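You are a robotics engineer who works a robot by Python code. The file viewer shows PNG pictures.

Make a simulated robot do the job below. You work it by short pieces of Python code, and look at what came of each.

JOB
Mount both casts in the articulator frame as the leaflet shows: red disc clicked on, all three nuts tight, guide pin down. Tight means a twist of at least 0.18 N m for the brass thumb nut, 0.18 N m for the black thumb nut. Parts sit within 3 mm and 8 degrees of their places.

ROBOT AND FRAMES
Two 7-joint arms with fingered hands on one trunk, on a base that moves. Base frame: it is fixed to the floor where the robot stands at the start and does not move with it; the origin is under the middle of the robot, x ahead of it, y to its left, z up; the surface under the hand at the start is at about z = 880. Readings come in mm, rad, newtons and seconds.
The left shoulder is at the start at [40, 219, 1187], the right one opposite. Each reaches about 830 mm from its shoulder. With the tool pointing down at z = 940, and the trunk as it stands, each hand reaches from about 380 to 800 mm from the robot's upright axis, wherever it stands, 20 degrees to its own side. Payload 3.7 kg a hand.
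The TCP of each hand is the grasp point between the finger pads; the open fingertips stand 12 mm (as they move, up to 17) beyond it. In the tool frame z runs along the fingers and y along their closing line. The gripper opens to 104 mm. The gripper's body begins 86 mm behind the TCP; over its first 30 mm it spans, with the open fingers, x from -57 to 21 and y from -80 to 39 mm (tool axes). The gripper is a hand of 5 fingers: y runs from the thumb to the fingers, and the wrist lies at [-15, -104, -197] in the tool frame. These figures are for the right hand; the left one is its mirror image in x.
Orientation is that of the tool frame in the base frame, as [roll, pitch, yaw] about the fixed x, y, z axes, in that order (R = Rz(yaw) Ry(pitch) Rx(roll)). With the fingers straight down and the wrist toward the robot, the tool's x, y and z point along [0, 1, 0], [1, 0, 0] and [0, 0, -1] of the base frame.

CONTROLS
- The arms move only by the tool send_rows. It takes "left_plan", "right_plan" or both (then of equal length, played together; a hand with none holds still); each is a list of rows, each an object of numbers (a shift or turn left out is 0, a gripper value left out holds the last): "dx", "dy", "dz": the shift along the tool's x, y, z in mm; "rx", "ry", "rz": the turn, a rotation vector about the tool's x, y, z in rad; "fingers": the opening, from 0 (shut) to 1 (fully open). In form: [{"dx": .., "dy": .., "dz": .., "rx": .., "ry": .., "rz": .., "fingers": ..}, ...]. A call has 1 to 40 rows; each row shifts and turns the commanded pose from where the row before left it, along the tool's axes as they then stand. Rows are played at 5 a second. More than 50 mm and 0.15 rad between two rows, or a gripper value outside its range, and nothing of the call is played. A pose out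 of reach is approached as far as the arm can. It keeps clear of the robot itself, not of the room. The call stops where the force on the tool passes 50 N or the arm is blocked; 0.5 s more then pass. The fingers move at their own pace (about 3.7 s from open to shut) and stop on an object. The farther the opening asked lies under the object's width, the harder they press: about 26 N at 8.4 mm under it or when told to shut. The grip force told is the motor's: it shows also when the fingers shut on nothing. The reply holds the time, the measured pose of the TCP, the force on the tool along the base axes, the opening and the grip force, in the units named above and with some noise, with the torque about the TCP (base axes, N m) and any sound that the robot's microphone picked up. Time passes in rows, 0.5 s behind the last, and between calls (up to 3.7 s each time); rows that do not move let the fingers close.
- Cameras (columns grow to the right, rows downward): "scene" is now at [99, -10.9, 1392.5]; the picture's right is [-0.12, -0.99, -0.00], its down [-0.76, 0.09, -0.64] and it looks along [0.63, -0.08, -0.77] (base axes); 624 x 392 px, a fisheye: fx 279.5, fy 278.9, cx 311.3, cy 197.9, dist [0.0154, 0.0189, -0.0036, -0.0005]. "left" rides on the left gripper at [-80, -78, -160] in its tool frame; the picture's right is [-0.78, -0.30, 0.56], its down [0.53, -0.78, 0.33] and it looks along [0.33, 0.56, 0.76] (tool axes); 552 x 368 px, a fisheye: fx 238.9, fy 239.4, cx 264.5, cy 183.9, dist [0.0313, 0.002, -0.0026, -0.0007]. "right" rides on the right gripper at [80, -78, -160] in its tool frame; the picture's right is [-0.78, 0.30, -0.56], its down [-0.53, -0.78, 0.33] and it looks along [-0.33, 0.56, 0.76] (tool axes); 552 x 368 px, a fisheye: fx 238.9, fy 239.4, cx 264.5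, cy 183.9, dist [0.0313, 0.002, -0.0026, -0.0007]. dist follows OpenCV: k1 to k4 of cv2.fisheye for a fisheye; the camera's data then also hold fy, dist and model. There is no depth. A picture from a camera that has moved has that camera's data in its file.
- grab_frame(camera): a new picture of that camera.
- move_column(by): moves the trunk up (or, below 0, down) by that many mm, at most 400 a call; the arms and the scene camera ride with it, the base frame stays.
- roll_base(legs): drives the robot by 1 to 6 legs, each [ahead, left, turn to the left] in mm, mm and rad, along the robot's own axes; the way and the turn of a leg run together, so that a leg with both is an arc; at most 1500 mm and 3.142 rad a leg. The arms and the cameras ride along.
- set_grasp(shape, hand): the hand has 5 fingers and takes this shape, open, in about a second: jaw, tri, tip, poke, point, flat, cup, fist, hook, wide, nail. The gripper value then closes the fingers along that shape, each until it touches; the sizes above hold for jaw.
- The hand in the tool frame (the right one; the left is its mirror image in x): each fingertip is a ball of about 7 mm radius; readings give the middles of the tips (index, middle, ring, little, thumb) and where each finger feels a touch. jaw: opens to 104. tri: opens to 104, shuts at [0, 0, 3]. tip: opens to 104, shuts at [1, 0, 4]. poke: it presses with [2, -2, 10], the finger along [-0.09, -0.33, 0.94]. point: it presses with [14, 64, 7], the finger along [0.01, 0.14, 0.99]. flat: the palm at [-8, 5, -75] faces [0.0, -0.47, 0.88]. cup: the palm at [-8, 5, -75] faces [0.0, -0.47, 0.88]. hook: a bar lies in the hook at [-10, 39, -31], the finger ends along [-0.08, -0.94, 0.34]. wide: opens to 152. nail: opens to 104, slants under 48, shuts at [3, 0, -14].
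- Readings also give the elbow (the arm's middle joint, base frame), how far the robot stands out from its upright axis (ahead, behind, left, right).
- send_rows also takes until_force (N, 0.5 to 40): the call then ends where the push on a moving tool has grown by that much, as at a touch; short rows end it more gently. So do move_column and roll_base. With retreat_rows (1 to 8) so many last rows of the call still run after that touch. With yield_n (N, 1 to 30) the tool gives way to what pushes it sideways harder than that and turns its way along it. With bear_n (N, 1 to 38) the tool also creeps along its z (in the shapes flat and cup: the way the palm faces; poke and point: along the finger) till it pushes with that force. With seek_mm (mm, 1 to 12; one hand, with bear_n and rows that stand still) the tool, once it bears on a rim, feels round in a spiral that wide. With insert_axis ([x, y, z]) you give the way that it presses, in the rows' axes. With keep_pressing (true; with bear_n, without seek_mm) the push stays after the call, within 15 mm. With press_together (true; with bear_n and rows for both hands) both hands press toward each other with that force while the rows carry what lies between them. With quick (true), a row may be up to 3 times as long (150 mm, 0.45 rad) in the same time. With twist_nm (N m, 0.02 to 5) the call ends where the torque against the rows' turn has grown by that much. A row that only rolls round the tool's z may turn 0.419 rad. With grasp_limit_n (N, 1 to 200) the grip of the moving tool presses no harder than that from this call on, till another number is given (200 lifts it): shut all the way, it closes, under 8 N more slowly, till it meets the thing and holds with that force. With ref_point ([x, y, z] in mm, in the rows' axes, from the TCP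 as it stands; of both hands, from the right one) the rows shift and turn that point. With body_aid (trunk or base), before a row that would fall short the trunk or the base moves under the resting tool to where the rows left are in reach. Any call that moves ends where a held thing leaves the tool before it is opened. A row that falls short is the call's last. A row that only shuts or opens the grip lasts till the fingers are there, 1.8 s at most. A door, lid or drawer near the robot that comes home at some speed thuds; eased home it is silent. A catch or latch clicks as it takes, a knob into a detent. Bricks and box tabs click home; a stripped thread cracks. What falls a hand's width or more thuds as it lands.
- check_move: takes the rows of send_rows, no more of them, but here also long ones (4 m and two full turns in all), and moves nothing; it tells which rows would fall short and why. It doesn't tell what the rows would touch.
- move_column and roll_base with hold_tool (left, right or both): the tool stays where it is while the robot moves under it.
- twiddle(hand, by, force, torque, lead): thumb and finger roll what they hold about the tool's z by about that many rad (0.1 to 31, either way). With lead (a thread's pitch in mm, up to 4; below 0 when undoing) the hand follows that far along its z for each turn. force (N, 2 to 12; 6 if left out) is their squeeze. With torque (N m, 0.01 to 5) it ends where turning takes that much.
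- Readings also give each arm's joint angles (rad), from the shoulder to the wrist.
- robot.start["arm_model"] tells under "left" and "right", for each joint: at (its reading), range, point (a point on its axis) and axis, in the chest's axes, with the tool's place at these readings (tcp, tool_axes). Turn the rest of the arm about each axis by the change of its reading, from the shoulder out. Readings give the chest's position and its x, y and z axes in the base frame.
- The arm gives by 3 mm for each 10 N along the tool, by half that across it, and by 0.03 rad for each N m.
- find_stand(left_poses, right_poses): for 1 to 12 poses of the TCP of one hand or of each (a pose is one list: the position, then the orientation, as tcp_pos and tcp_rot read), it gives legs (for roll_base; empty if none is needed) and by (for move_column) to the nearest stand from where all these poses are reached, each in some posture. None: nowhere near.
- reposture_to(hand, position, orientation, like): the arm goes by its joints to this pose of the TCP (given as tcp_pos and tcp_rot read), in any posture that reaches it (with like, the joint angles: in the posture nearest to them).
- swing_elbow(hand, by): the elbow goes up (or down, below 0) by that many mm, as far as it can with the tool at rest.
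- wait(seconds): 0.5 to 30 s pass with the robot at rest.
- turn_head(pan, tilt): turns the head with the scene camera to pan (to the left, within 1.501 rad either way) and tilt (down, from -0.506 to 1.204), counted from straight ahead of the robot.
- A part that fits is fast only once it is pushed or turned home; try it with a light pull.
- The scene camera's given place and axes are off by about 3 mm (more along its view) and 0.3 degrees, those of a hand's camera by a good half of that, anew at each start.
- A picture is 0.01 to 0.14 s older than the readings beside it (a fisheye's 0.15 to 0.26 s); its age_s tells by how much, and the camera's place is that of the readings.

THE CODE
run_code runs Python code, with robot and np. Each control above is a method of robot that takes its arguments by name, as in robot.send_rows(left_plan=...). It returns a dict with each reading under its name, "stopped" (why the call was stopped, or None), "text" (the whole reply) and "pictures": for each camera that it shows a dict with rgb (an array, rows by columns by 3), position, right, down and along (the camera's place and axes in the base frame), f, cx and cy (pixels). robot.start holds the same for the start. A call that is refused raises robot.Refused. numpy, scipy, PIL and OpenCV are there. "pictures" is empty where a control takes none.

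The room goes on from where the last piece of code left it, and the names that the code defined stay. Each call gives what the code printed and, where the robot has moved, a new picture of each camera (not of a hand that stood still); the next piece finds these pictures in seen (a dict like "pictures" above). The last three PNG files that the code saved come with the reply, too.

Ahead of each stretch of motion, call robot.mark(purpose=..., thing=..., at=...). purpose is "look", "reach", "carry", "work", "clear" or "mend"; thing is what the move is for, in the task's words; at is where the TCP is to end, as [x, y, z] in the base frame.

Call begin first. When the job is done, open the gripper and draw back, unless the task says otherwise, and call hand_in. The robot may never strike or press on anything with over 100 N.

Request:
begin()

```text
The code runs in /workdir/runs/start0.
time: 0.0
left_tcp_pos: [466.0, 52.1, 1171.9]
left_tcp_rot: [-3.139, 0.0, 1.571]
left_wrist_force: [0.4, 0.7, 0.2]
left_torque: [0.0, 0.04, -0.03]
left_opening: 103.7
left_grasp_force: 0.0
left_shape: jaw
left_fingertips: [[-5.8, 58.1, 3.2], [11.3, 58.5, 4.2], [27.6, 59.7, 0.5], [42.8, 56.6, -18.8], [0.0, -59.3, 2.6]]
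left_joint angles: [1.754, 0.429, -1.159, 1.857, 1.213, -1.869, 1.286]
left_elbow: [330.9, 331.9, 1248.3]
right_tcp_pos: [380.1, -274.0, 1214.6]
right_tcp_rot: [3.141, 0.001, 1.569]
right_wrist_force: [0.0, 0.5, 1.2]
right_torque: [-0.01, 0.01, 0.01]
right_opening: 104.0
right_grasp_force: 0.0
right_shape: jaw
right_fingertips: [[6.0, 57.8, 2.8], [-11.4, 58.2, 4.8], [-27.3, 59.6, -0.6], [-43.2, 57.0, -19.2], [-0.1, -59.5, 1.1]]
right_joint angles: [1.696, 1.087, -0.785, 2.126, -1.614, 1.958, -2.204]
right_elbow: [198.6, -492.4, 1218.3]
trunk travel left (down, up): [-423.0, 48.0]
robot x, y, heading: [-1.3, -4.1, -0.0]
stands out: [542.0, 327.0, 402.0, 572.0]
chest position: [1.9, -1.0, 1186.6]
chest axes: [[1.0, 0.0, -0.0021], [0.0, 1.0, 0.0011], [0.0021, -0.0011, 1.0]]
head pan, tilt: [-0.122, 0.878]
at 0 s; pictures: scene, right, left
```

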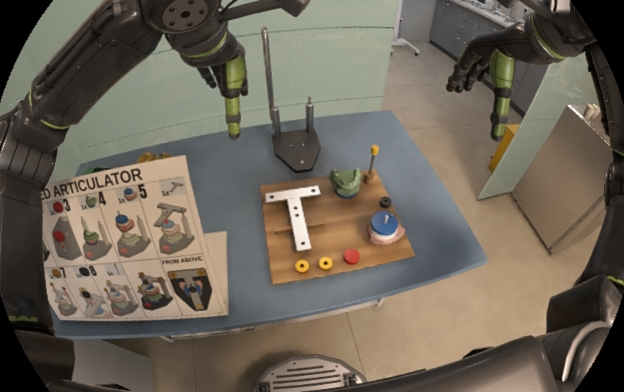

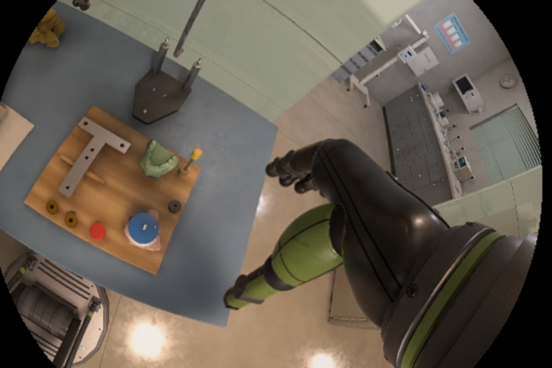

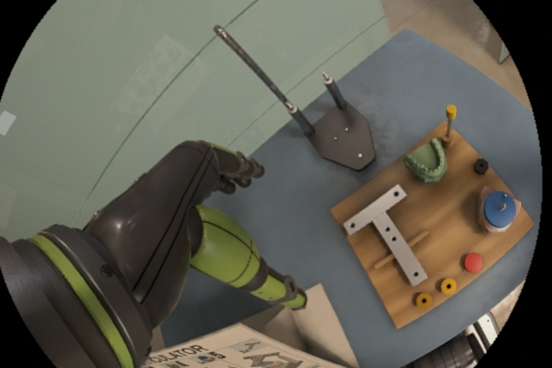

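```python
import cv2, numpy as np
from PIL import Image
print(robot.start.keys())
P=robot.start['pictures']
for k,v in P.items():
    print(k,{a:(b if a!='rgb' else b.shape) for a,b in v.items()})
print(robot.start['arm_model'])
def crop(pic,x0,y0,x1,y1,s,name):
    im=pic['rgb'][y0:y1,x0:x1]
    im=cv2.resize(np.ascontiguousarray(im),None,fx=s,fy=s,interpolation=cv2.INTER_CUBIC)
    Image.fromarray(im).save(name)
crop(P['scene'],30,140,240,330,5,'a.png')
crop(P['scene'],240,90,440,300,5,'b.png')
crop(P['left'],280,50,552,340,4,'c.png')
```

```text
dict_keys(['stopped', 'text', 'time', 'left_tcp_pos', 'left_tcp_rot', 'left_wrist_force', 'left_torque', 'left_opening', 'left_grasp_force', 'left_shape', 'left_fingertips', 'left_joint angles', 'left_elbow', 'right_tcp_pos', 'right_tcp_rot', 'right_wrist_force', 'right_torque', 'right_opening', 'right_grasp_force', 'right_shape', 'right_fingertips', 'right_joint angles', 'right_elbow', 'trunk travel left (down, up)', 'robot x, y, heading', 'stands out', 'chest position', 'chest axes', 'head pan, tilt', 'pictures', 'arm_model'])
scene {'position': array([  99. ,  -10.9, 1392.5]), 'right': array([-1.225e-01, -9.925e-01, -8.000e-04]), 'down': array([-0.7645,  0.0949, -0.6376]), 'along': array([ 0.6329, -0.0775, -0.7704]), 'f': 279.5, 'cx': 311.3, 'cy': 197.9, 'fy': 278.9, 'dist': array([ 0.0154,  0.0189, -0.0036, -0.0005]), 'model': 'fisheye', 'age_s': 0.193, 'rgb': (392, 624, 3)}
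right {'position': array([ 302. , -193.4, 1376.5]), 'right': array([ 0.2948, -0.7763,  0.5571]), 'down': array([-0.7776, -0.5338, -0.3325]), 'along': array([ 0.5555, -0.3352, -0.761 ]), 'f': 238.9, 'cx': 264.5, 'cy': 183.9, 'fy': 239.4, 'dist': array([ 0.0313,  0.002 , -0.0026, -0.0007]), 'model': 'fisheye', 'age_s': 0.259, 'rgb': (368, 552, 3)}
left {'position': array([ 388. ,  -27.3, 1330.4]), 'right': array([-0.2963, -0.7762, -0.5566]), 'down': array([-0.7773,  0.5346, -0.3317]), 'along': array([ 0.5549,  0.3343, -0.7618]), 'f': 238.9, 'cx': 264.5, 'cy': 183.9, 'fy': 239.4, 'dist': array([ 0.0313,  0.002 , -0.0026, -0.0007]), 'model': 'fisheye', 'age_s': 0.193, 'rgb': (368, 552, 3)}
{'left': {'at': [1.75458, 0.42987, -1.15907, 1.8579, 1.21213, -1.86995, 1.28683], 'range': [[-1.15192, 2.96706], [-0.40143, 2.56563], [-2.56563, 2.56563], [0.03491, 2.51327], [-2.86234, 2.86234], [-2.00713, 2.00713], [-3.00197, 3.00197]], 'point': [[37.6, 151.9, 0.5], [37.6, 220.4, 0.4], [122.6, 260.1, 16.4], [327.0, 336.0, 62.8], [349.2, 253.4, 106.0], [356.4, 71.0, 185.3], [389.6, 70.9, 141.5]], 'axis': [[0.0, -1.0, 0.0011], [-0.1847, 0.0011, 0.9828], [-0.8934, -0.4169, -0.1675], [0.3332, -0.3647, -0.8695], [-0.0362, 0.9165, -0.3983], [-0.7653, -0.2817, -0.5788], [-0.6035, 0.0012, 0.7974]], 'slides': [False, False, False, False, False, False, False], 'tcp': [461.3, 55.6, -11.7], 'tool_axes': [[-0.0006, 1.0, -0.002], [1.0, 0.0006, 0.0021], [0.0021, -0.002, -1.0]]}, 'right': {'at': [1.69576, 1.08821, -0.7854, 2.12599, -1.61356, 1.95826, -2.20505], 'range': [[-1.15192, 2.96706], [-0.40143, 2.56563], [-2.56563, 2.56563], [0.03491, 2.51327], [-2.86234, 2.86234], [-2.00713, 2.00713], [-3.00197, 3.00197]], 'point': [[37.6, -149.3, 0.8], [37.6, -217.8, 0.9], [81.4, -302.1, 6.6], [194.2, -492.2,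 35.5], [227.2, -433.9, 103.9], [268.9, -285.2, 229.7], [302.2, -285.3, 185.9]], 'axis': [[0.0, -1.0, 0.0011], [0.1267, -0.0011, -0.9919], [0.4603, -0.8857, 0.0598], [-0.7109, -0.3275, 0.6224], [0.2092, 0.7465, 0.6317], [-0.6404, 0.5927, -0.4884], [0.6051, -0.0022, -0.7961]], 'slides': [False, False, False, False, False, False, False], 'tcp': [374.2, -270.7, 32.8], 'tool_axes': [[0.0014, 1.0, -0.0017], [1.0, -0.0014, 0.0042], [0.0042, -0.0017, -1.0]]}}
at 0 s; pictures: a.png, b.png, c.png
```

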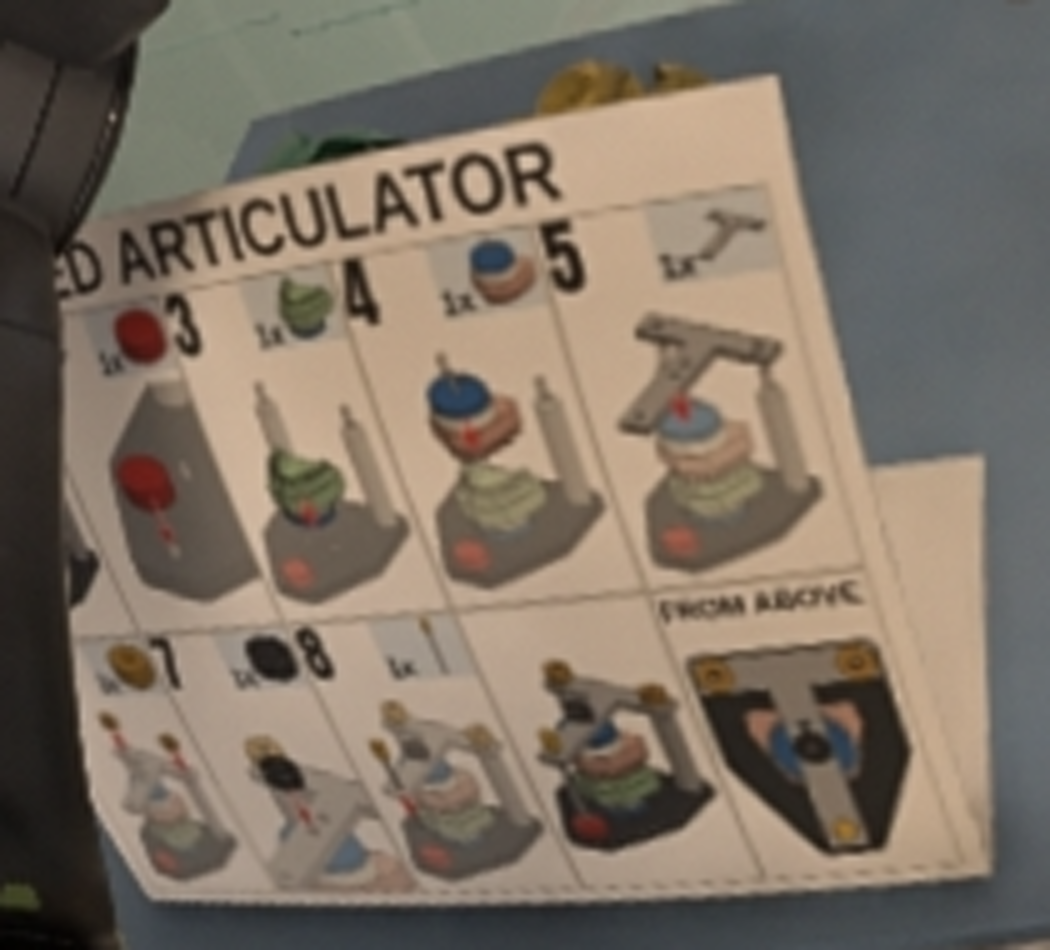

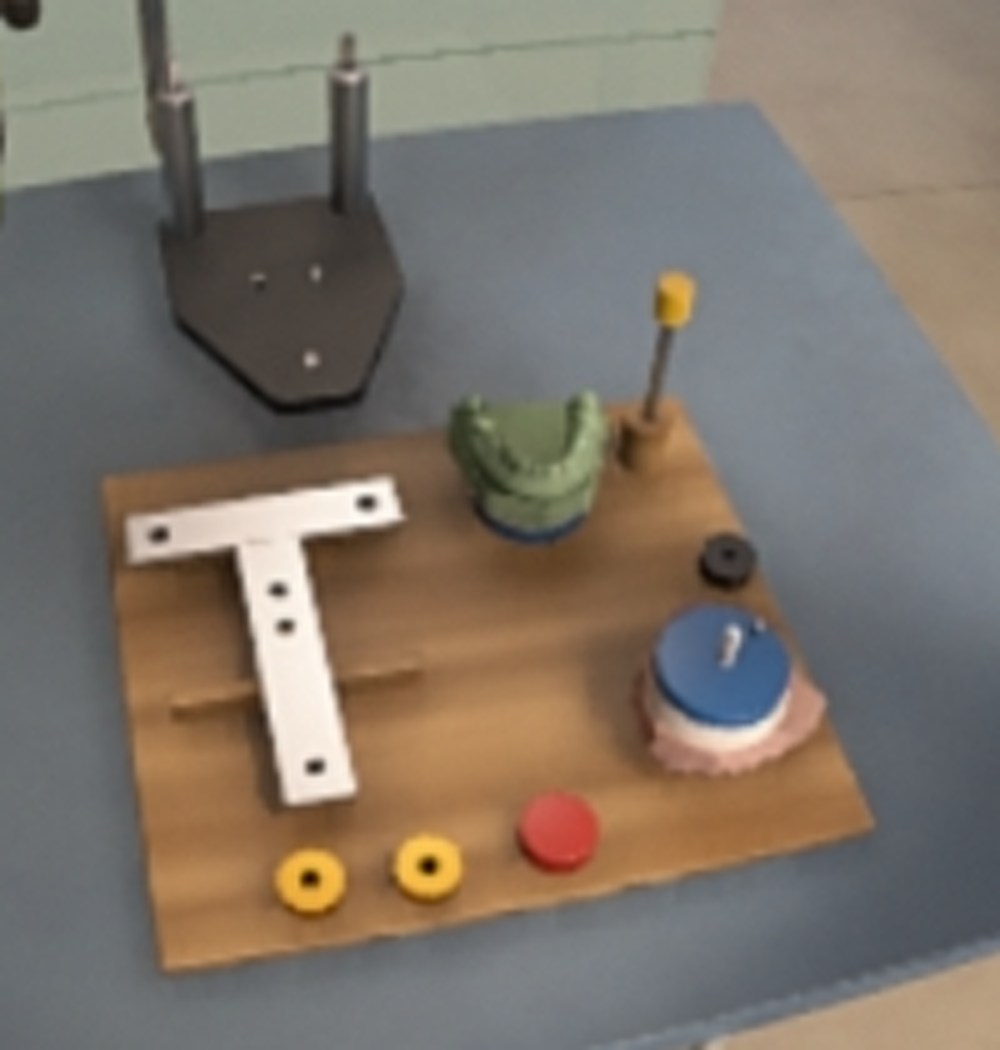

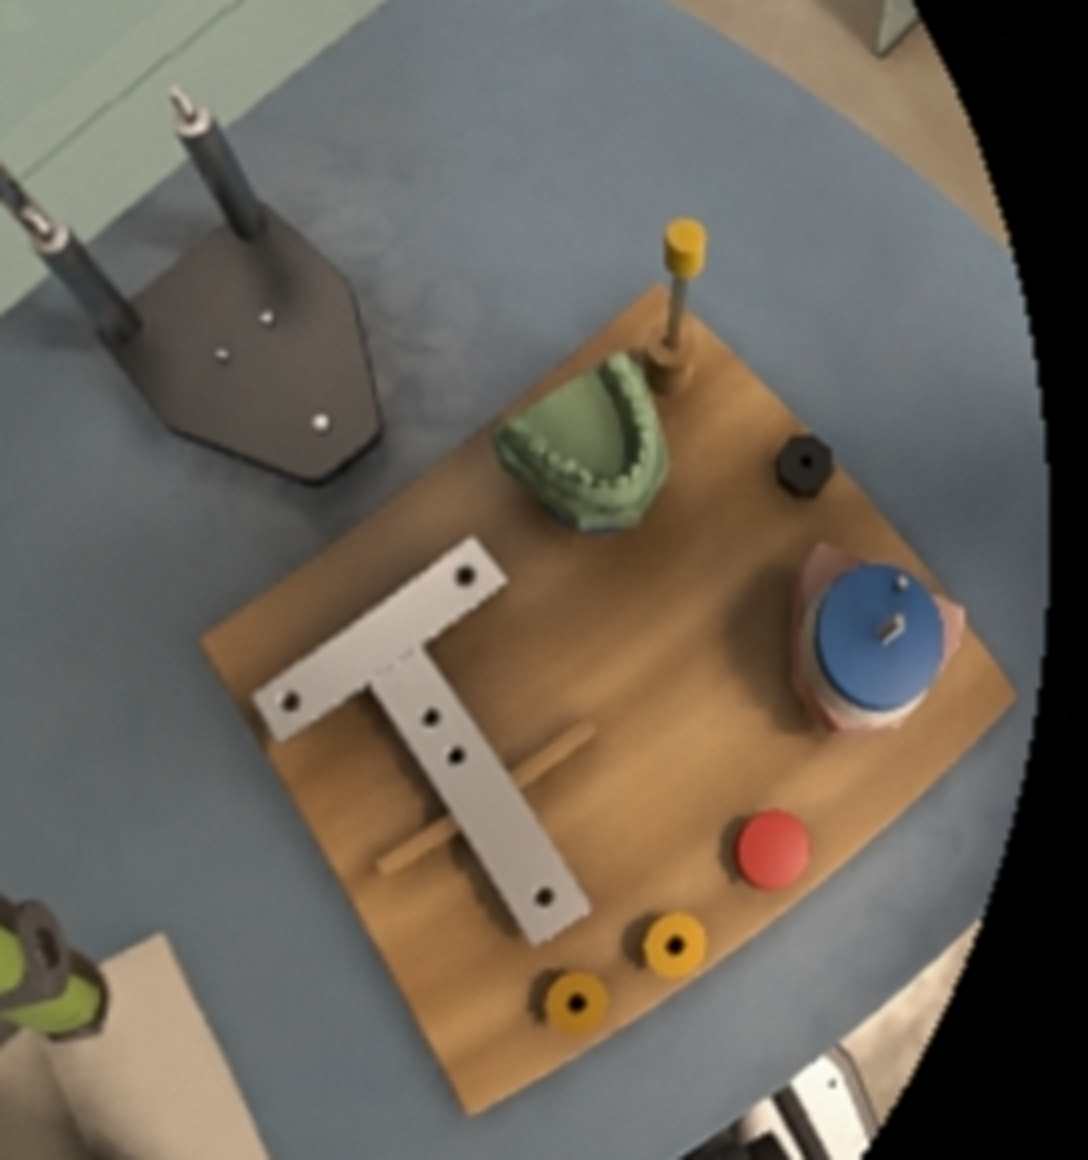

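```python
def grab(cam,n=1):
    ps=[robot.grab_frame(camera=cam)['pictures'][cam] for i in range(n)]
    p=dict(ps[-1])
    p['rgbf']=np.mean([q['rgb'].astype(np.float32) for q in ps],axis=0)
    p['rgb']=np.clip(p['rgbf']+0.5,0,255).astype(np.uint8)
    for k in ['position','right','down','along']:
        p[k]=np.mean([q[k] for q in ps],axis=0)
    return p
S0=grab('scene',6);L0=grab('left',6);R0=grab('right',6)
print(S0['position'],L0['position'],R0['position'])
robot.mark(purpose='look',thing='leaflet',at=[466,52,1172])
r=robot.turn_head(pan=0.7,tilt=0.8)
print(r['text'])
S1=grab('scene',6)
crop(S1,130,60,450,330,4,'a.png')
```

```text
[  99.   -10.9 1392.5] [ 388.   -27.3 1330.4] [ 302.  -193.4 1376.5]
time: 1.6
left_tcp_pos: [465.9, 52.2, 1171.9]
left_tcp_rot: [-3.137, -0.002, 1.571]
left_wrist_force: [-0.3, -0.2, -0.2]
left_torque: [-0.03, 0.0, -0.01]
left_opening: 103.7
left_grasp_force: 0.1
left_shape: jaw
left_fingertips: [[-5.8, 58.1, 3.2], [11.3, 58.5, 4.2], [27.6, 59.7, 0.5], [42.8, 56.6, -18.8], [0.0, -59.3, 2.6]]
left_joint angles: [1.754, 0.429, -1.159, 1.857, 1.213, -1.871, 1.286]
left_elbow: [331.0, 335.1, 1249.1]
right_tcp_pos: [380.5, -274.1, 1214.3]
right_tcp_rot: [-3.141, -0.001, 1.569]
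right_wrist_force: [-0.2, 1.0, 0.2]
right_torque: [-0.02, 0.01, 0.03]
right_opening: 104.0
right_grasp_force: 0.2
right_shape: jaw
right_fingertips: [[6.0, 57.8, 2.8], [-11.4, 58.2, 4.8], [-27.3, 59.6, -0.6], [-43.2, 57.0, -19.2], [-0.1, -59.5, 1.1]]
right_joint angles: [1.695, 1.089, -0.785, 2.124, -1.614, 1.957, -2.206]
right_elbow: [198.6, -492.4, 1218.3]
trunk travel left (down, up): [-423.0, 48.0]
robot x, y, heading: [-1.3, -4.1, -0.0]
stands out: [542.0, 327.0, 402.0, 572.0]
chest position: [1.9, -1.0, 1186.6]
chest axes: [[1.0, 0.0, -0.002], [0.0, 1.0, 0.0011], [0.002, -0.0011, 1.0]]
head pan, tilt: [0.7, 0.801]
at 2 s; pictures: scene, a.png
```

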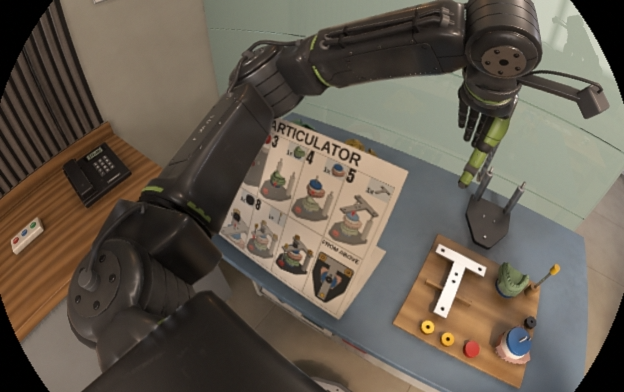

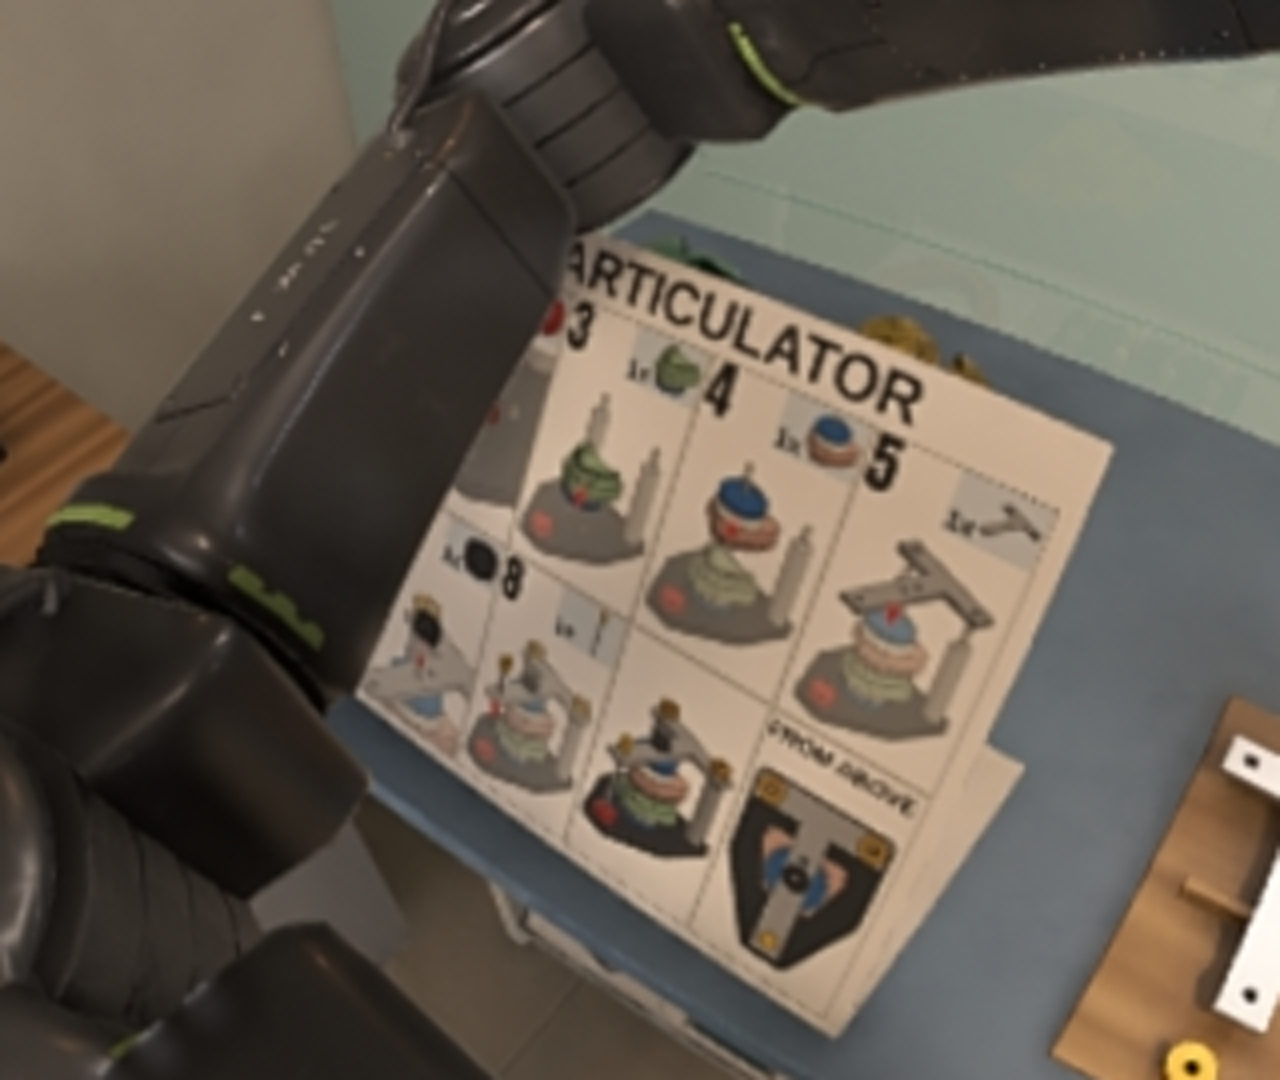

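```python
from scipy.spatial.transform import Rotation as Rot
from scipy.optimize import least_squares
np.set_printoptions(precision=2,suppress=True,linewidth=160)
def camR(p):
    M=np.stack([p['right'],p['down'],p['along']],1)
    u,s,vt=np.linalg.svd(M); return u@vt
def proj(p,X):
    X=np.asarray(X,float); sh=X.shape[:-1]
    q=(X.reshape(-1,3)-p['position'])@camR(p)
    r=np.hypot(q[:,0],q[:,1]); th=np.arctan2(r,q[:,2]); k=p['dist']
    td=th*(1+k[0]*th**2+k[1]*th**4+k[2]*th**6+k[3]*th**8)
    s=td/np.maximum(r,1e-9)
    return np.stack([p['cx']+p['f']*q[:,0]*s,p['cy']+p['fy']*q[:,1]*s],1).reshape(sh+(2,))
def ray(p,uv):
    uv=np.asarray(uv,float); sh=uv.shape[:-1]; uv=uv.reshape(-1,2)
    x=(uv[:,0]-p['cx'])/p['f'];y=(uv[:,1]-p['cy'])/p['fy'];td=np.hypot(x,y);th=td.copy();k=p['dist']
    for i in range(12):
        f=th*(1+k[0]*th**2+k[1]*th**4+k[2]*th**6+k[3]*th**8)-td
        th-=f/(1+3*k[0]*th**2+5*k[1]*th**4+7*k[2]*th**6+9*k[3]*th**8)
    s=np.sin(th)/np.maximum(td,1e-9)
    return (np.stack([x*s,y*s,np.cos(th)],1)@camR(p).T).reshape(sh+(3,))
def onz(p,uv,z):
    d=ray(p,uv); t=(z-p['position'][2])/d[...,2]
    return p['position']+d*t[...,None]
def tri(obs):
    A=np.zeros((3,3));b=np.zeros(3)
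    for p,uv in obs:
        d=ray(p,uv);M=np.eye(3)-np.outer(d,d);A+=M;b+=M@p['position']
    X=np.linalg.solve(A,b)
    return X,[np.round(proj(p,X)-uv,1) for p,uv in obs]
def sample(p,X):
    uv=proj(p,X).astype(np.float32)
    src=p.get('rgbf',p['rgb'].astype(np.float32))
    return np.clip(cv2.remap(src,uv[...,0],uv[...,1],cv2.INTER_CUBIC),0,255).astype(np.uint8)
def ortho(p,z,x0,x1,y0,y1,s=3,grid=20):
    xs=x1-np.arange(int((x1-x0)*s))/s; ys=y1-np.arange(int((y1-y0)*s))/s
    X=np.stack(np.broadcast_arrays(xs[:,None],ys[None,:],z),-1)
    im=np.ascontiguousarray(sample(p,X))
    if grid:
        ov=im.copy()
        for x in range(int(np.ceil(x0/grid)*grid),int(x1)+1,grid):
            v=int(round((x1-x)*s));cv2.line(ov,(0,v),(im.shape[1],v),(255,255,255),1)
        for y in range(int(np.ceil(y0/grid)*grid),int(y1)+1,grid):
            u=int(round((y1-y)*s));cv2.line(ov,(u,0),(u,im.shape[0]),(255,255,255),1)
        im=cv2.addWeighted(im,0.75,ov,0.25,0)
        for x in range(int(np.ceil(x0/grid)*grid),int(x1)+1,grid):
            cv2.putText(im,str(x),(2,int(round((x1-x)*s))-2),0,0.4,(0,255,255),1)
        for y in range(int(np.ceil(y0/grid)*grid),int(y1)+1,grid):
            cv2.putText(im,str(y),(int(round((y1-y)*s))+2,12),0,0.4,(0,255,255),1)
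    return im
def save(im,n): Image.fromarray(im).save(n)
def zoom(p,x0,y0,x1,y1,s,tick=10):
    src=p.get('rgbf',p['rgb'].astype(np.float32))
    us=(x0+np.arange(int((x1-x0)*s))/s).astype(np.float32);vs=(y0+np.arange(int((y1-y0)*s))/s).astype(np.float32)
    U,V=np.meshgrid(us,vs)
    im=np.ascontiguousarray(np.clip(cv2.remap(src,U,V,cv2.INTER_CUBIC),0,255).astype(np.uint8))
    if tick:
        for u in range(int(np.ceil(x0/tick)*tick),int(x1),tick):
            a=int(round((u-x0)*s));cv2.line(im,(a,0),(a,6),(0,255,255),1);cv2.putText(im,str(u),(a-10,18),0,0.35,(0,255,255),1)
        for v in range(int(np.ceil(y0/tick)*tick),int(y1),tick):
            a=int(round((v-y0)*s));cv2.line(im,(0,a),(6,a),(0,255,255),1);cv2.putText(im,str(v),(8,a+4),0,0.35,(0,255,255),1)
    return im
save(zoom(S0,240,90,440,300,6),'a.png')
save(zoom(L0,280,50,552,340,4),'b.png')
save(zoom(R0,15,25,225,285,5),'c.png')
```

```text
at 2 s; pictures: a.png, b.png, c.png
```

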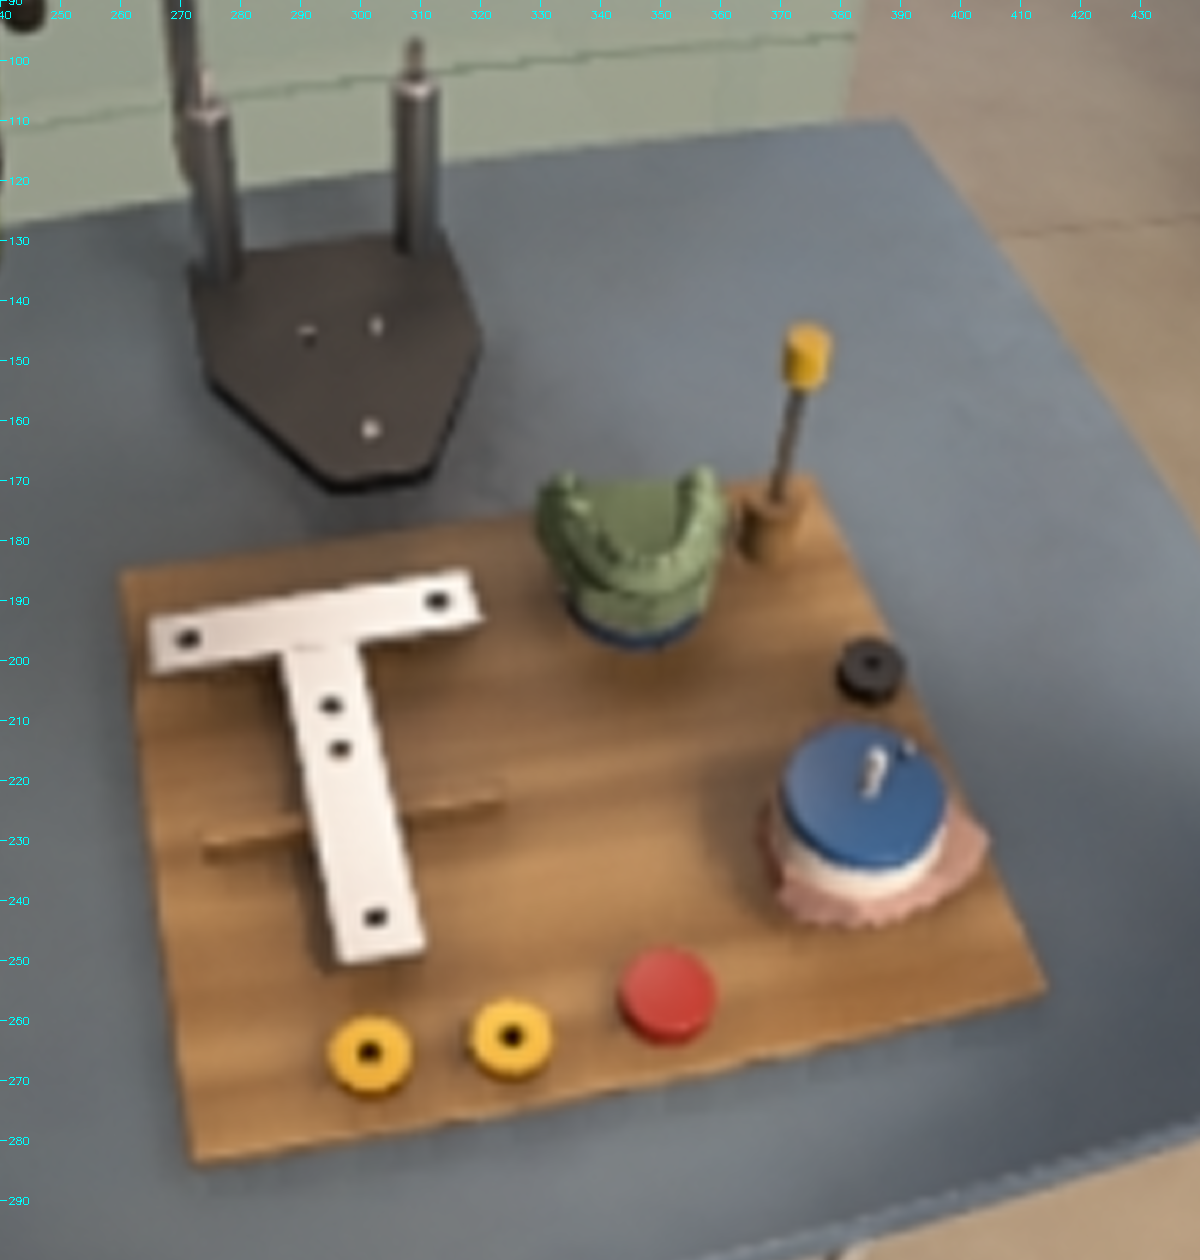

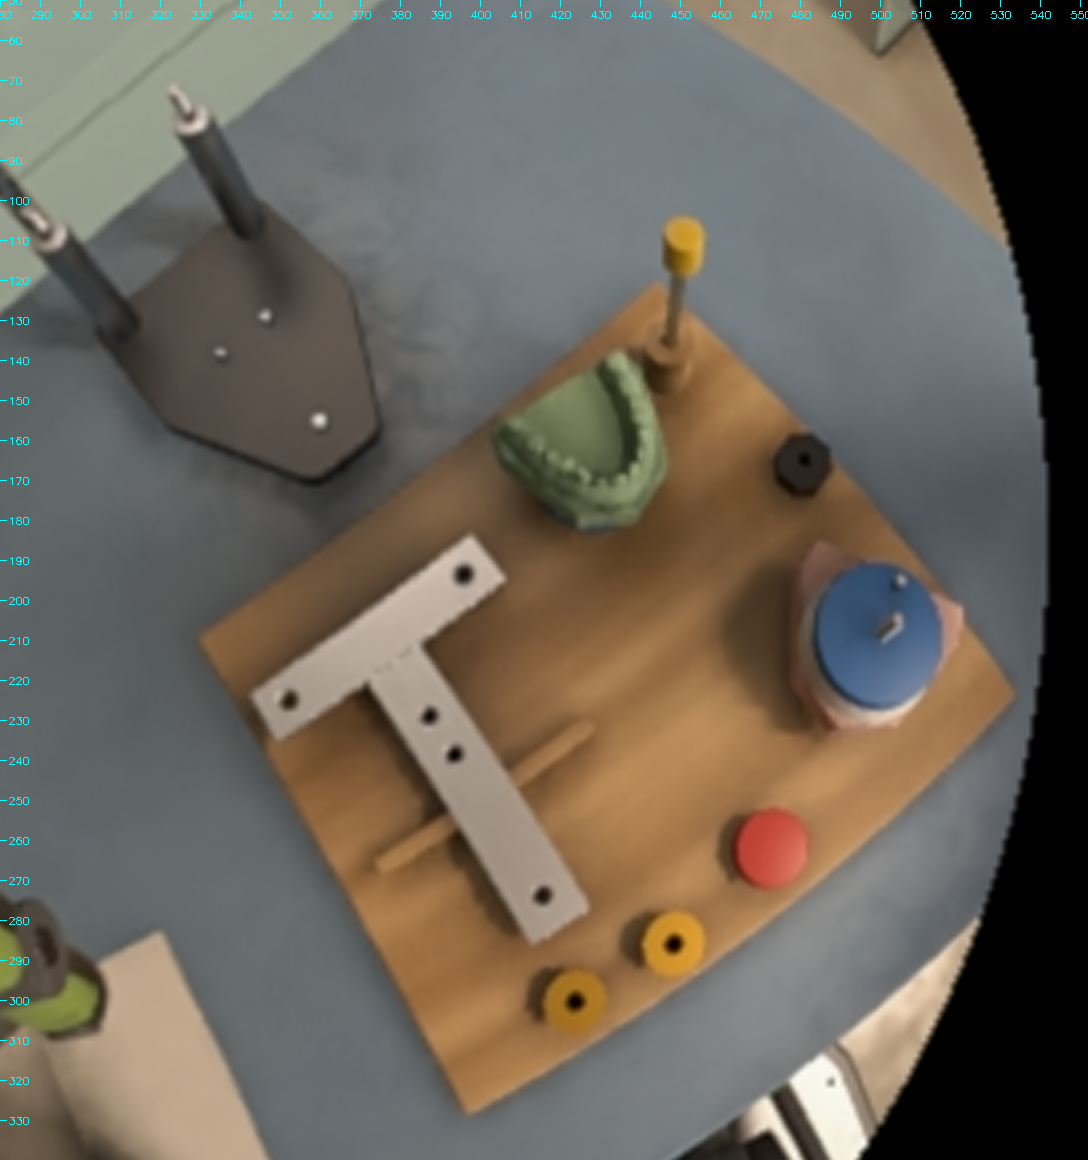

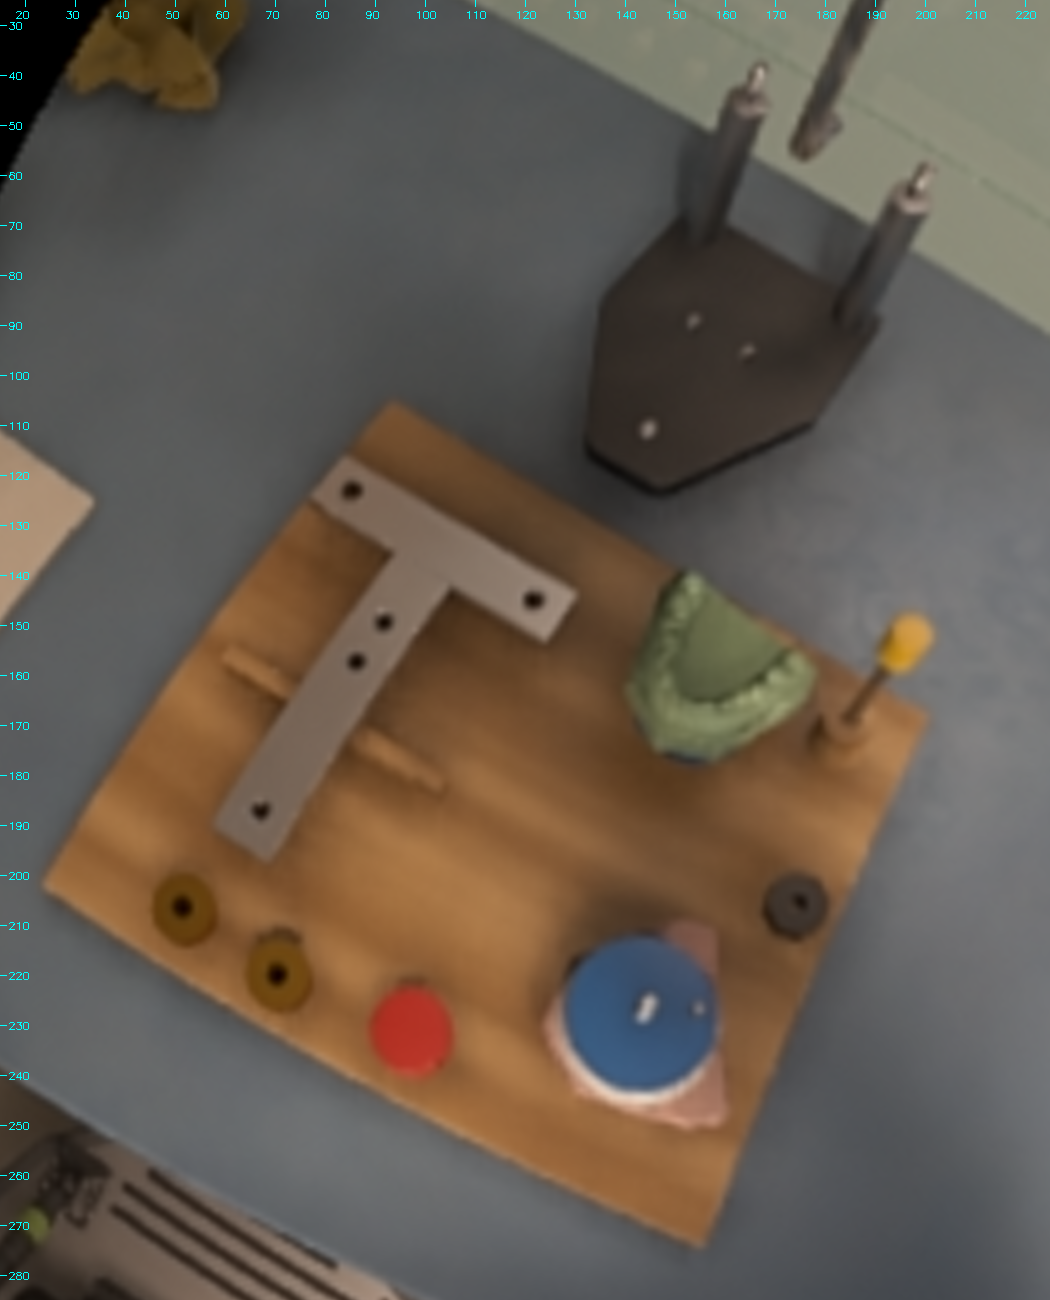

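```python
sa=lambda u,v:(240+u/6,90+v/6)
lb=lambda u,v:(280+u/4,50+v/4)
rc=lambda u,v:(15+u/5,25+v/5)
pts={
'T_L':((188,638),(289,700),(351,490)),
'T_R':((437,600),(464,574),(533,600)),
'T_k':((331,706),(430,715),(383,622)),
'T_s':((340,748),(455,754),(356,661)),
'T_p':((375,917),(542,895),(261,811)),
'nut1':((370,1051),(575,1001),(182,907)),
'nut2':((512,1036),(674,943),(277,974)),
'red':((669,992),(773,848),(411,1032)),
'blk':((872,663),(804,460),(800,901)),
'studtop':((877,752),(898,620),(650,1000)),
'studbot':((870,790),(884,634),(644,1015)),
'key':((909,747),(901,580),(699,1008)),
'snap':((371,428),(319,420),(648,429)),
'pinL':((307,331),(221,352),(694,320)),
'pinR':((376,322),(265,315),(748,350)),
'postLtip':((205,75),(28,212),(761,67)),
'postRtip':((415,40),(174,92),(928,168)),
'postLsh':((209,111),(50,238),(750,101)),
'postRsh':((416,87),(193,121),(912,199)),
'pintop':((809,337),(684,232),(912,633)),
'b1':((119,571),(198,638),(393,400)),
'b2':((812,475),(657,282),(931,714)),
'b3':((1048,988),(1016,693),(703,1247)),
'b4':((194,1163),(469,1115),(42,885)),
'Tc1':((150,619),(250,694),(347,456)),
'Tc2':((467,570),(472,534),(578,594)),
'Tc3':((426,946),(589,909),(268,862)),
'Tc4':((339,963),(535,944),(214,827)),
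}
W={}
for k,(a,b,c) in pts.items():
    X,res=tri([(S0,sa(*a)),(L0,lb(*b)),(R0,rc(*c))]);W[k]=X
    X2,res2=tri([(L0,lb(*b)),(R0,rc(*c))])
    print(k,X,*res,'|',X2)
save(np.hstack([ortho(p,890,330,740,-220,100,1.6) for p in (S0,L0,R0)]),'a.png')
```

```text
T_L [510.08  27.66 910.74] [1. 0.] [-1.1  0.2] [-0.2  0.1] | [507.88  24.88 916.41]
T_R [516.73 -67.98 911.64] [ 1. -0.] [-1.1  0.3] [-0.3  0. ] | [514.99 -69.51 915.85]
T_k [471.55 -23.46 910.7 ] [ 1.1 -0.1] [-1.2  0.4] [-0.2  0.1] | [469.93 -25.66 916.29]
T_s [451.57 -25.   911.35] [1.1 0. ] [-1.2  0.2] [-0.3  0. ] | [450.38 -27.   915.72]
T_p [382.26 -30.06 908.73] [1.1 0.1] [-1.1  0.1] [-0.4 -0.1] | [381.82 -31.74 911.89]
nut1 [336.19 -23.37 902.11] [1.2 0.1] [-1.1  0.3] [-0.2 -0.2] | [336.07 -25.09 905.2 ]
nut2 [336.64 -69.37 901.47] [ 1.1 -0.1] [-1.1  0.3] [-0.2  0.1] | [336.66 -70.74 905.59]
red [ 347.16 -124.01  898.37] [ 1.  -0.1] [-0.9  0.3] [-0.3 -0. ] | [ 347.04 -124.92  901.73]
blk [ 472.5  -230.33  903.6 ] [ 0.7 -0.3] [-0.8 -0.2] [-0.6  0.4] | [ 471.61 -230.31  907.15]
studtop [ 392.46 -196.3   960.04] [ 1.  -0.2] [-1.  -0.4] [-0.9  0.3] | [ 392.08 -196.86  962.29]
studbot [ 391.49 -197.59  939.3 ] [ 0.7 -0.2] [-0.7 -0.2] [-0.6  0.2] | [ 391.21 -197.95  941.27]
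key [ 402.93 -213.67  945.53] [ 0.7 -0.2] [-0.7  0. ] [-0.4  0.2] | [ 402.61 -213.85  947.77]
snap [626.47 -53.01 901.39] [0.8 0.1] [-0.7  0.3] [-0.1 -0.1] | [624.41 -54.32 904.34]
pinL [694.15 -30.77 902.75] [0.9 0. ] [-1.   0.2] [-0.2  0.1] | [689.84 -32.81 908.1 ]
pinR [698.75 -62.43 901.34] [ 0.7 -0.1] [-0.8  0.1] [-0.2  0.2] | [694.82 -63.83 906.41]
postLtip [ 756.3     6.98 1007.68] [ 0.3 -0.5] [-0.6  0.5] [0.  0.6] | [ 749.34    4.62 1014.33]
postRtip [ 760.3   -88.46 1012.55] [0.7 0.4] [-0.7 -0.1] [-0.2 -0.3] | [ 759.16  -89.46 1012.77]
postLsh [754.65   6.3  987.77] [0.5 0. ] [-0.8 -0.2] [-0.3  0.4] | [750.89   4.66 991.  ]
postRsh [761.85 -88.94 988.18] [ 0.7 -0.1] [-1.   0.1] [-0.4  0.4] | [757.18 -90.09 992.43]
pintop [ 546.23 -207.96 1005.57] [ 0.8 -0.1] [-0.7 -0.1] [-0.5 -0. ] | [ 545.59 -208.57 1006.52]
b1 [568.9   56.65 887.48] [1.1 0.3] [-1.1  0. ] [-0.3 -0. ] | [565.94  53.41 892.84]
b2 [ 590.19 -241.19  888.64] [ 0.4 -0.3] [-0.7 -0.3] [-0.6  0.6] | [ 588.57 -240.83  892.27]
b3 [ 332.77 -260.81  887.26] [ 0.7 -0.2] [-0.6  0.1] [-0.3  0.1] | [ 332.75 -260.86  889.74]
b4 [309.76  37.08 886.51] [1.1 0. ] [-1.2  0.3] [-0.1  0.1] | [310.13  34.46 891.6 ]
Tc1 [522.86  42.23 908.47] [0.9 0.2] [-1.  0.] [-0.3 -0.1] | [521.14  39.93 911.99]
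Tc2 [530.54 -81.33 911.55] [1. 0.] [-1. -0.] [-0.5  0. ] | [529.13 -82.6  914.44]
Tc3 [367.76 -44.88 911.29] [0.9 0.1] [-0.8 -0.1] [-0.4 -0.1] | [367.48 -46.04 913.21]
Tc4 [366.35 -17.76 908.29] [1.8 0. ] [-1.8  0.2] [-0.6  0. ] | [365.88 -20.71 914.23]
at 2 s; pictures: a.png
```

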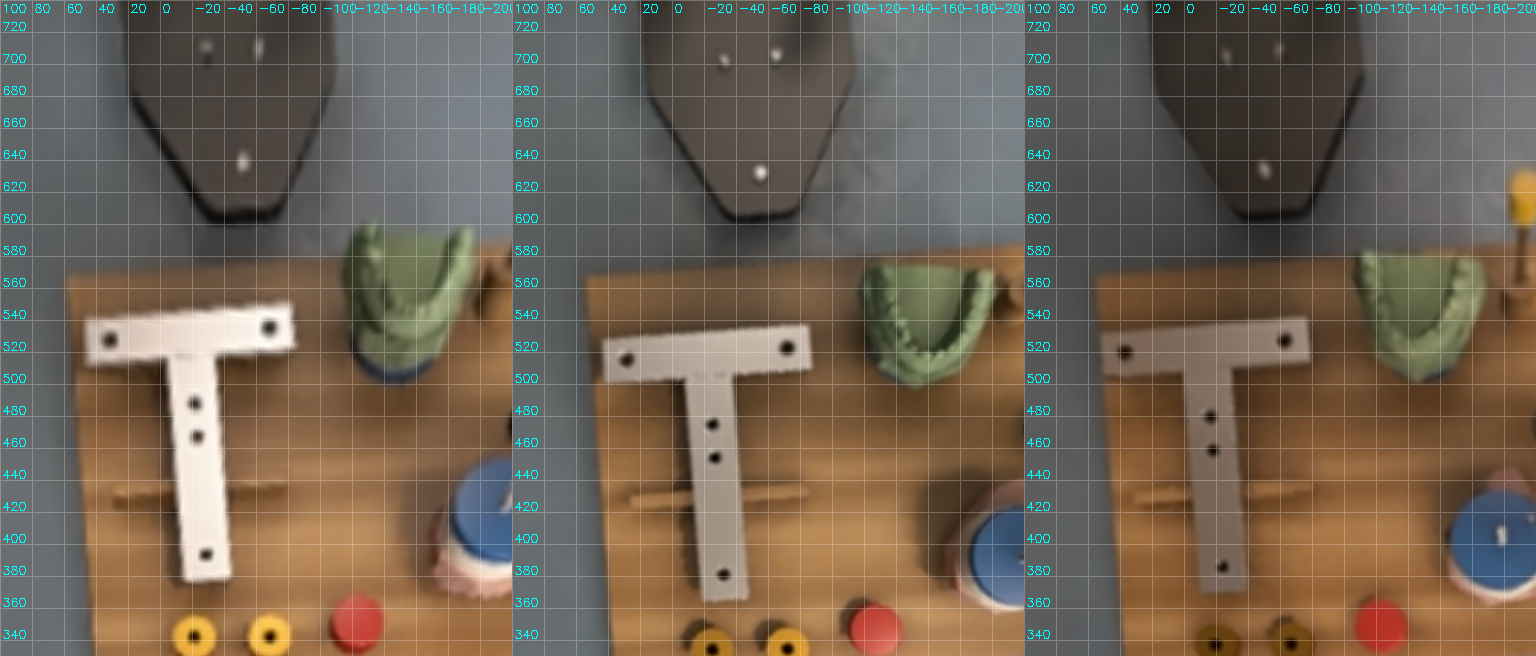

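```python
state=r
def pose(h,r=None):
    r=r or state
    return np.array(r[h+'_tcp_pos'],float),Rot.from_euler('xyz',r[h+'_tcp_rot'])
R_DOWN=Rot.from_matrix(np.array([[0,1,0],[1,0,0],[0,0,-1.]]).T)
def Rd(yaw_deg=0,tilt=(0,0,0)):
    return Rot.from_rotvec(np.radians(tilt))*Rot.from_euler('z',yaw_deg,degrees=True)*R_DOWN
def row(p0,R0,p1,R1,f=None):
    d=R0.inv().apply(np.asarray(p1,float)-p0);w=(R0.inv()*R1).as_rotvec()
    o=dict(dx=float(d[0]),dy=float(d[1]),dz=float(d[2]),rx=float(w[0]),ry=float(w[1]),rz=float(w[2]))
    if f is not None:o['fingers']=float(f)
    return o
def chk(h,wps):
    p,R=pose(h);rows=[]
    for q,Q in wps:
        rows.append(row(p,R,q,Q));p,R=np.asarray(q,float),Q
    return robot.check_move(**{h+'_plan':rows})
for yaw in (-30,0,30,60,90):
    print(yaw,chk('right',[([347,-124,980],Rd(yaw)),([347,-124,900],Rd(yaw)),([450,-100,980],Rd(yaw)),([626,-53,905],Rd(yaw)),([696,-47,930],Rd(yaw)),([760,-89,1030],Rd(yaw)),([755,6,1030],Rd(yaw))])['text'])
print(tri([(S0,(266,30)),(L0,(218,29))]),tri([(S0,(271,120)),(R0,(176,55))]))
print('table',onz(S0,[(390,110),(486,262),(230,335),(240,128)],880))
# leaflet
c0=[(30+779/5,140+74/5),(30+990/5,140+874/5)]
src=np.float32([[30+175/5,140+290/5],[30+768/5,140+183/5],[30+962/5,140+860/5],[30+415/5,140+890/5]])
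def rect(p,quad,W=900,H=800,pad=(650,150,60,40)):
    d=ray(p,np.array(quad));c=d.mean(0);c/=np.linalg.norm(c);a=np.cross(c,[0,0,1]);a/=np.linalg.norm(a);b=np.cross(c,a)
    q=np.stack([d@a/(d@c),d@b/(d@c)],1).astype(np.float32)
    Hm=cv2.getPerspectiveTransform(np.float32([[0,0],[W,0],[W,H],[0,H]]),q)
    U,V=np.meshgrid(np.arange(-pad[0],W+pad[2]),np.arange(-pad[1],H+pad[3]))
    t=np.stack([U,V,np.ones_like(U)],-1)@Hm.T;t=t[...,:2]/t[...,2:]
    return sample(p,p['position']+500*(c+t[...,:1]*a+t[...,1:]*b))
save(rect(S0,src),'a.png')
```

```text
-30 right hand would fall short: row 6, 7 (row 6: the arm is stretched; short by 81.0 mm and 0.0 rad; no clear posture reaches the last pose from here; it does with the base 141.0 mm ahead and 141.0 to the left; with body_aid the robot looks for a place from which the rows are in reach)
right fingertips at the last pose, as now bent (base frame): [[806.0, -16.0, 1030.0], [798.0, -31.0, 1029.0], [790.0, -46.0, 1033.0], [780.0, -58.0, 1052.0], [702.0, 37.0, 1031.0]]
0 right hand would fall short: row 1, 2, 6, 7 (row 1: joint 4 at its end (1 is at the shoulder); short by 95.0 mm and 0.0 rad; no clear posture reaches the last pose from here; it does with the base 100.0 mm ahead and 0.0 to the left; it does with the tool turned by [0.367, -0.367, 0.0] rad about the base axes; with body_aid the robot looks for a place from which the rows are in reach)
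right fingertips at the last pose, as now bent (base frame): [[811.0, 14.0, 1030.0], [812.0, -3.0, 1029.0], [812.0, -20.0, 1033.0], [810.0, -35.0, 1052.0], [694.0, 8.0, 1031.0]]
30 right hand would fall short: row 1, 2, 5, 6, 7 (row 1: joint 4 at its end (1 is at the shoulder); short by 59.0 mm and 0.105 rad; no clear posture reaches the last pose from here; it does with the base 100.0 mm ahead and 0.0 to the left; with body_aid the robot looks for a place from which the rows are in reach)
right fingertips at the last pose, as now bent (base frame): [[800.0, 42.0, 1030.0], [809.0, 28.0, 1029.0], [818.0, 13.0, 1033.0], [823.0, -1.0, 1052.0], [702.0, -22.0, 1031.0]]
60 right hand would fall short: row 3, 4, 5, 6, 7 (row 3: joint 7 at its end (1 is at the shoulder); short by 16.0 mm and 0.0 rad; no clear posture reaches the last pose from here; it does with the base 200.0 mm ahead and 0.0 to the left; with body_aid the robot looks for a place from which the rows are in reach)
right fingertips at the last pose, as now bent (base frame): [[776.0, 61.0, 1030.0], [792.0, 53.0, 1029.0], [806.0, 45.0, 1033.0], [818.0, 36.0, 1052.0], [723.0, -43.0, 1031.0]]
90 right hand would fall short: row 1, 2, 3, 4, 5, 6, 7 (row 1: joint 7 at its end (1 is at the shoulder); short by 105.0 mm and 0.593 rad; no clear posture reaches the last pose from here; it does with the base 200.0 mm ahead and 0.0 to the left; with body_aid the robot looks for a place from which the rows are in reach)
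right fingertips at the last pose, as now bent (base frame): [[747.0, 66.0, 1030.0], [764.0, 67.0, 1029.0], [781.0, 67.0, 1033.0], [796.0, 65.0, 1052.0], [753.0, -51.0, 1031.0]]
(array([ 878.26,   16.23, 1173.41]), [array([-0.1, -0.1]), array([0.2, 0. ])]) (array([922.89,  29.36, 837.53]), [array([0.1, 0.1]), array([ 0. , -0.2])])
table [[ 881.9  -383.59  880.  ]
 [ 283.66 -432.29  880.  ]
 [ 214.97  124.85  880.  ]
 [ 833.61  126.33  880.  ]]
at 2 s; pictures: scene, a.png
```

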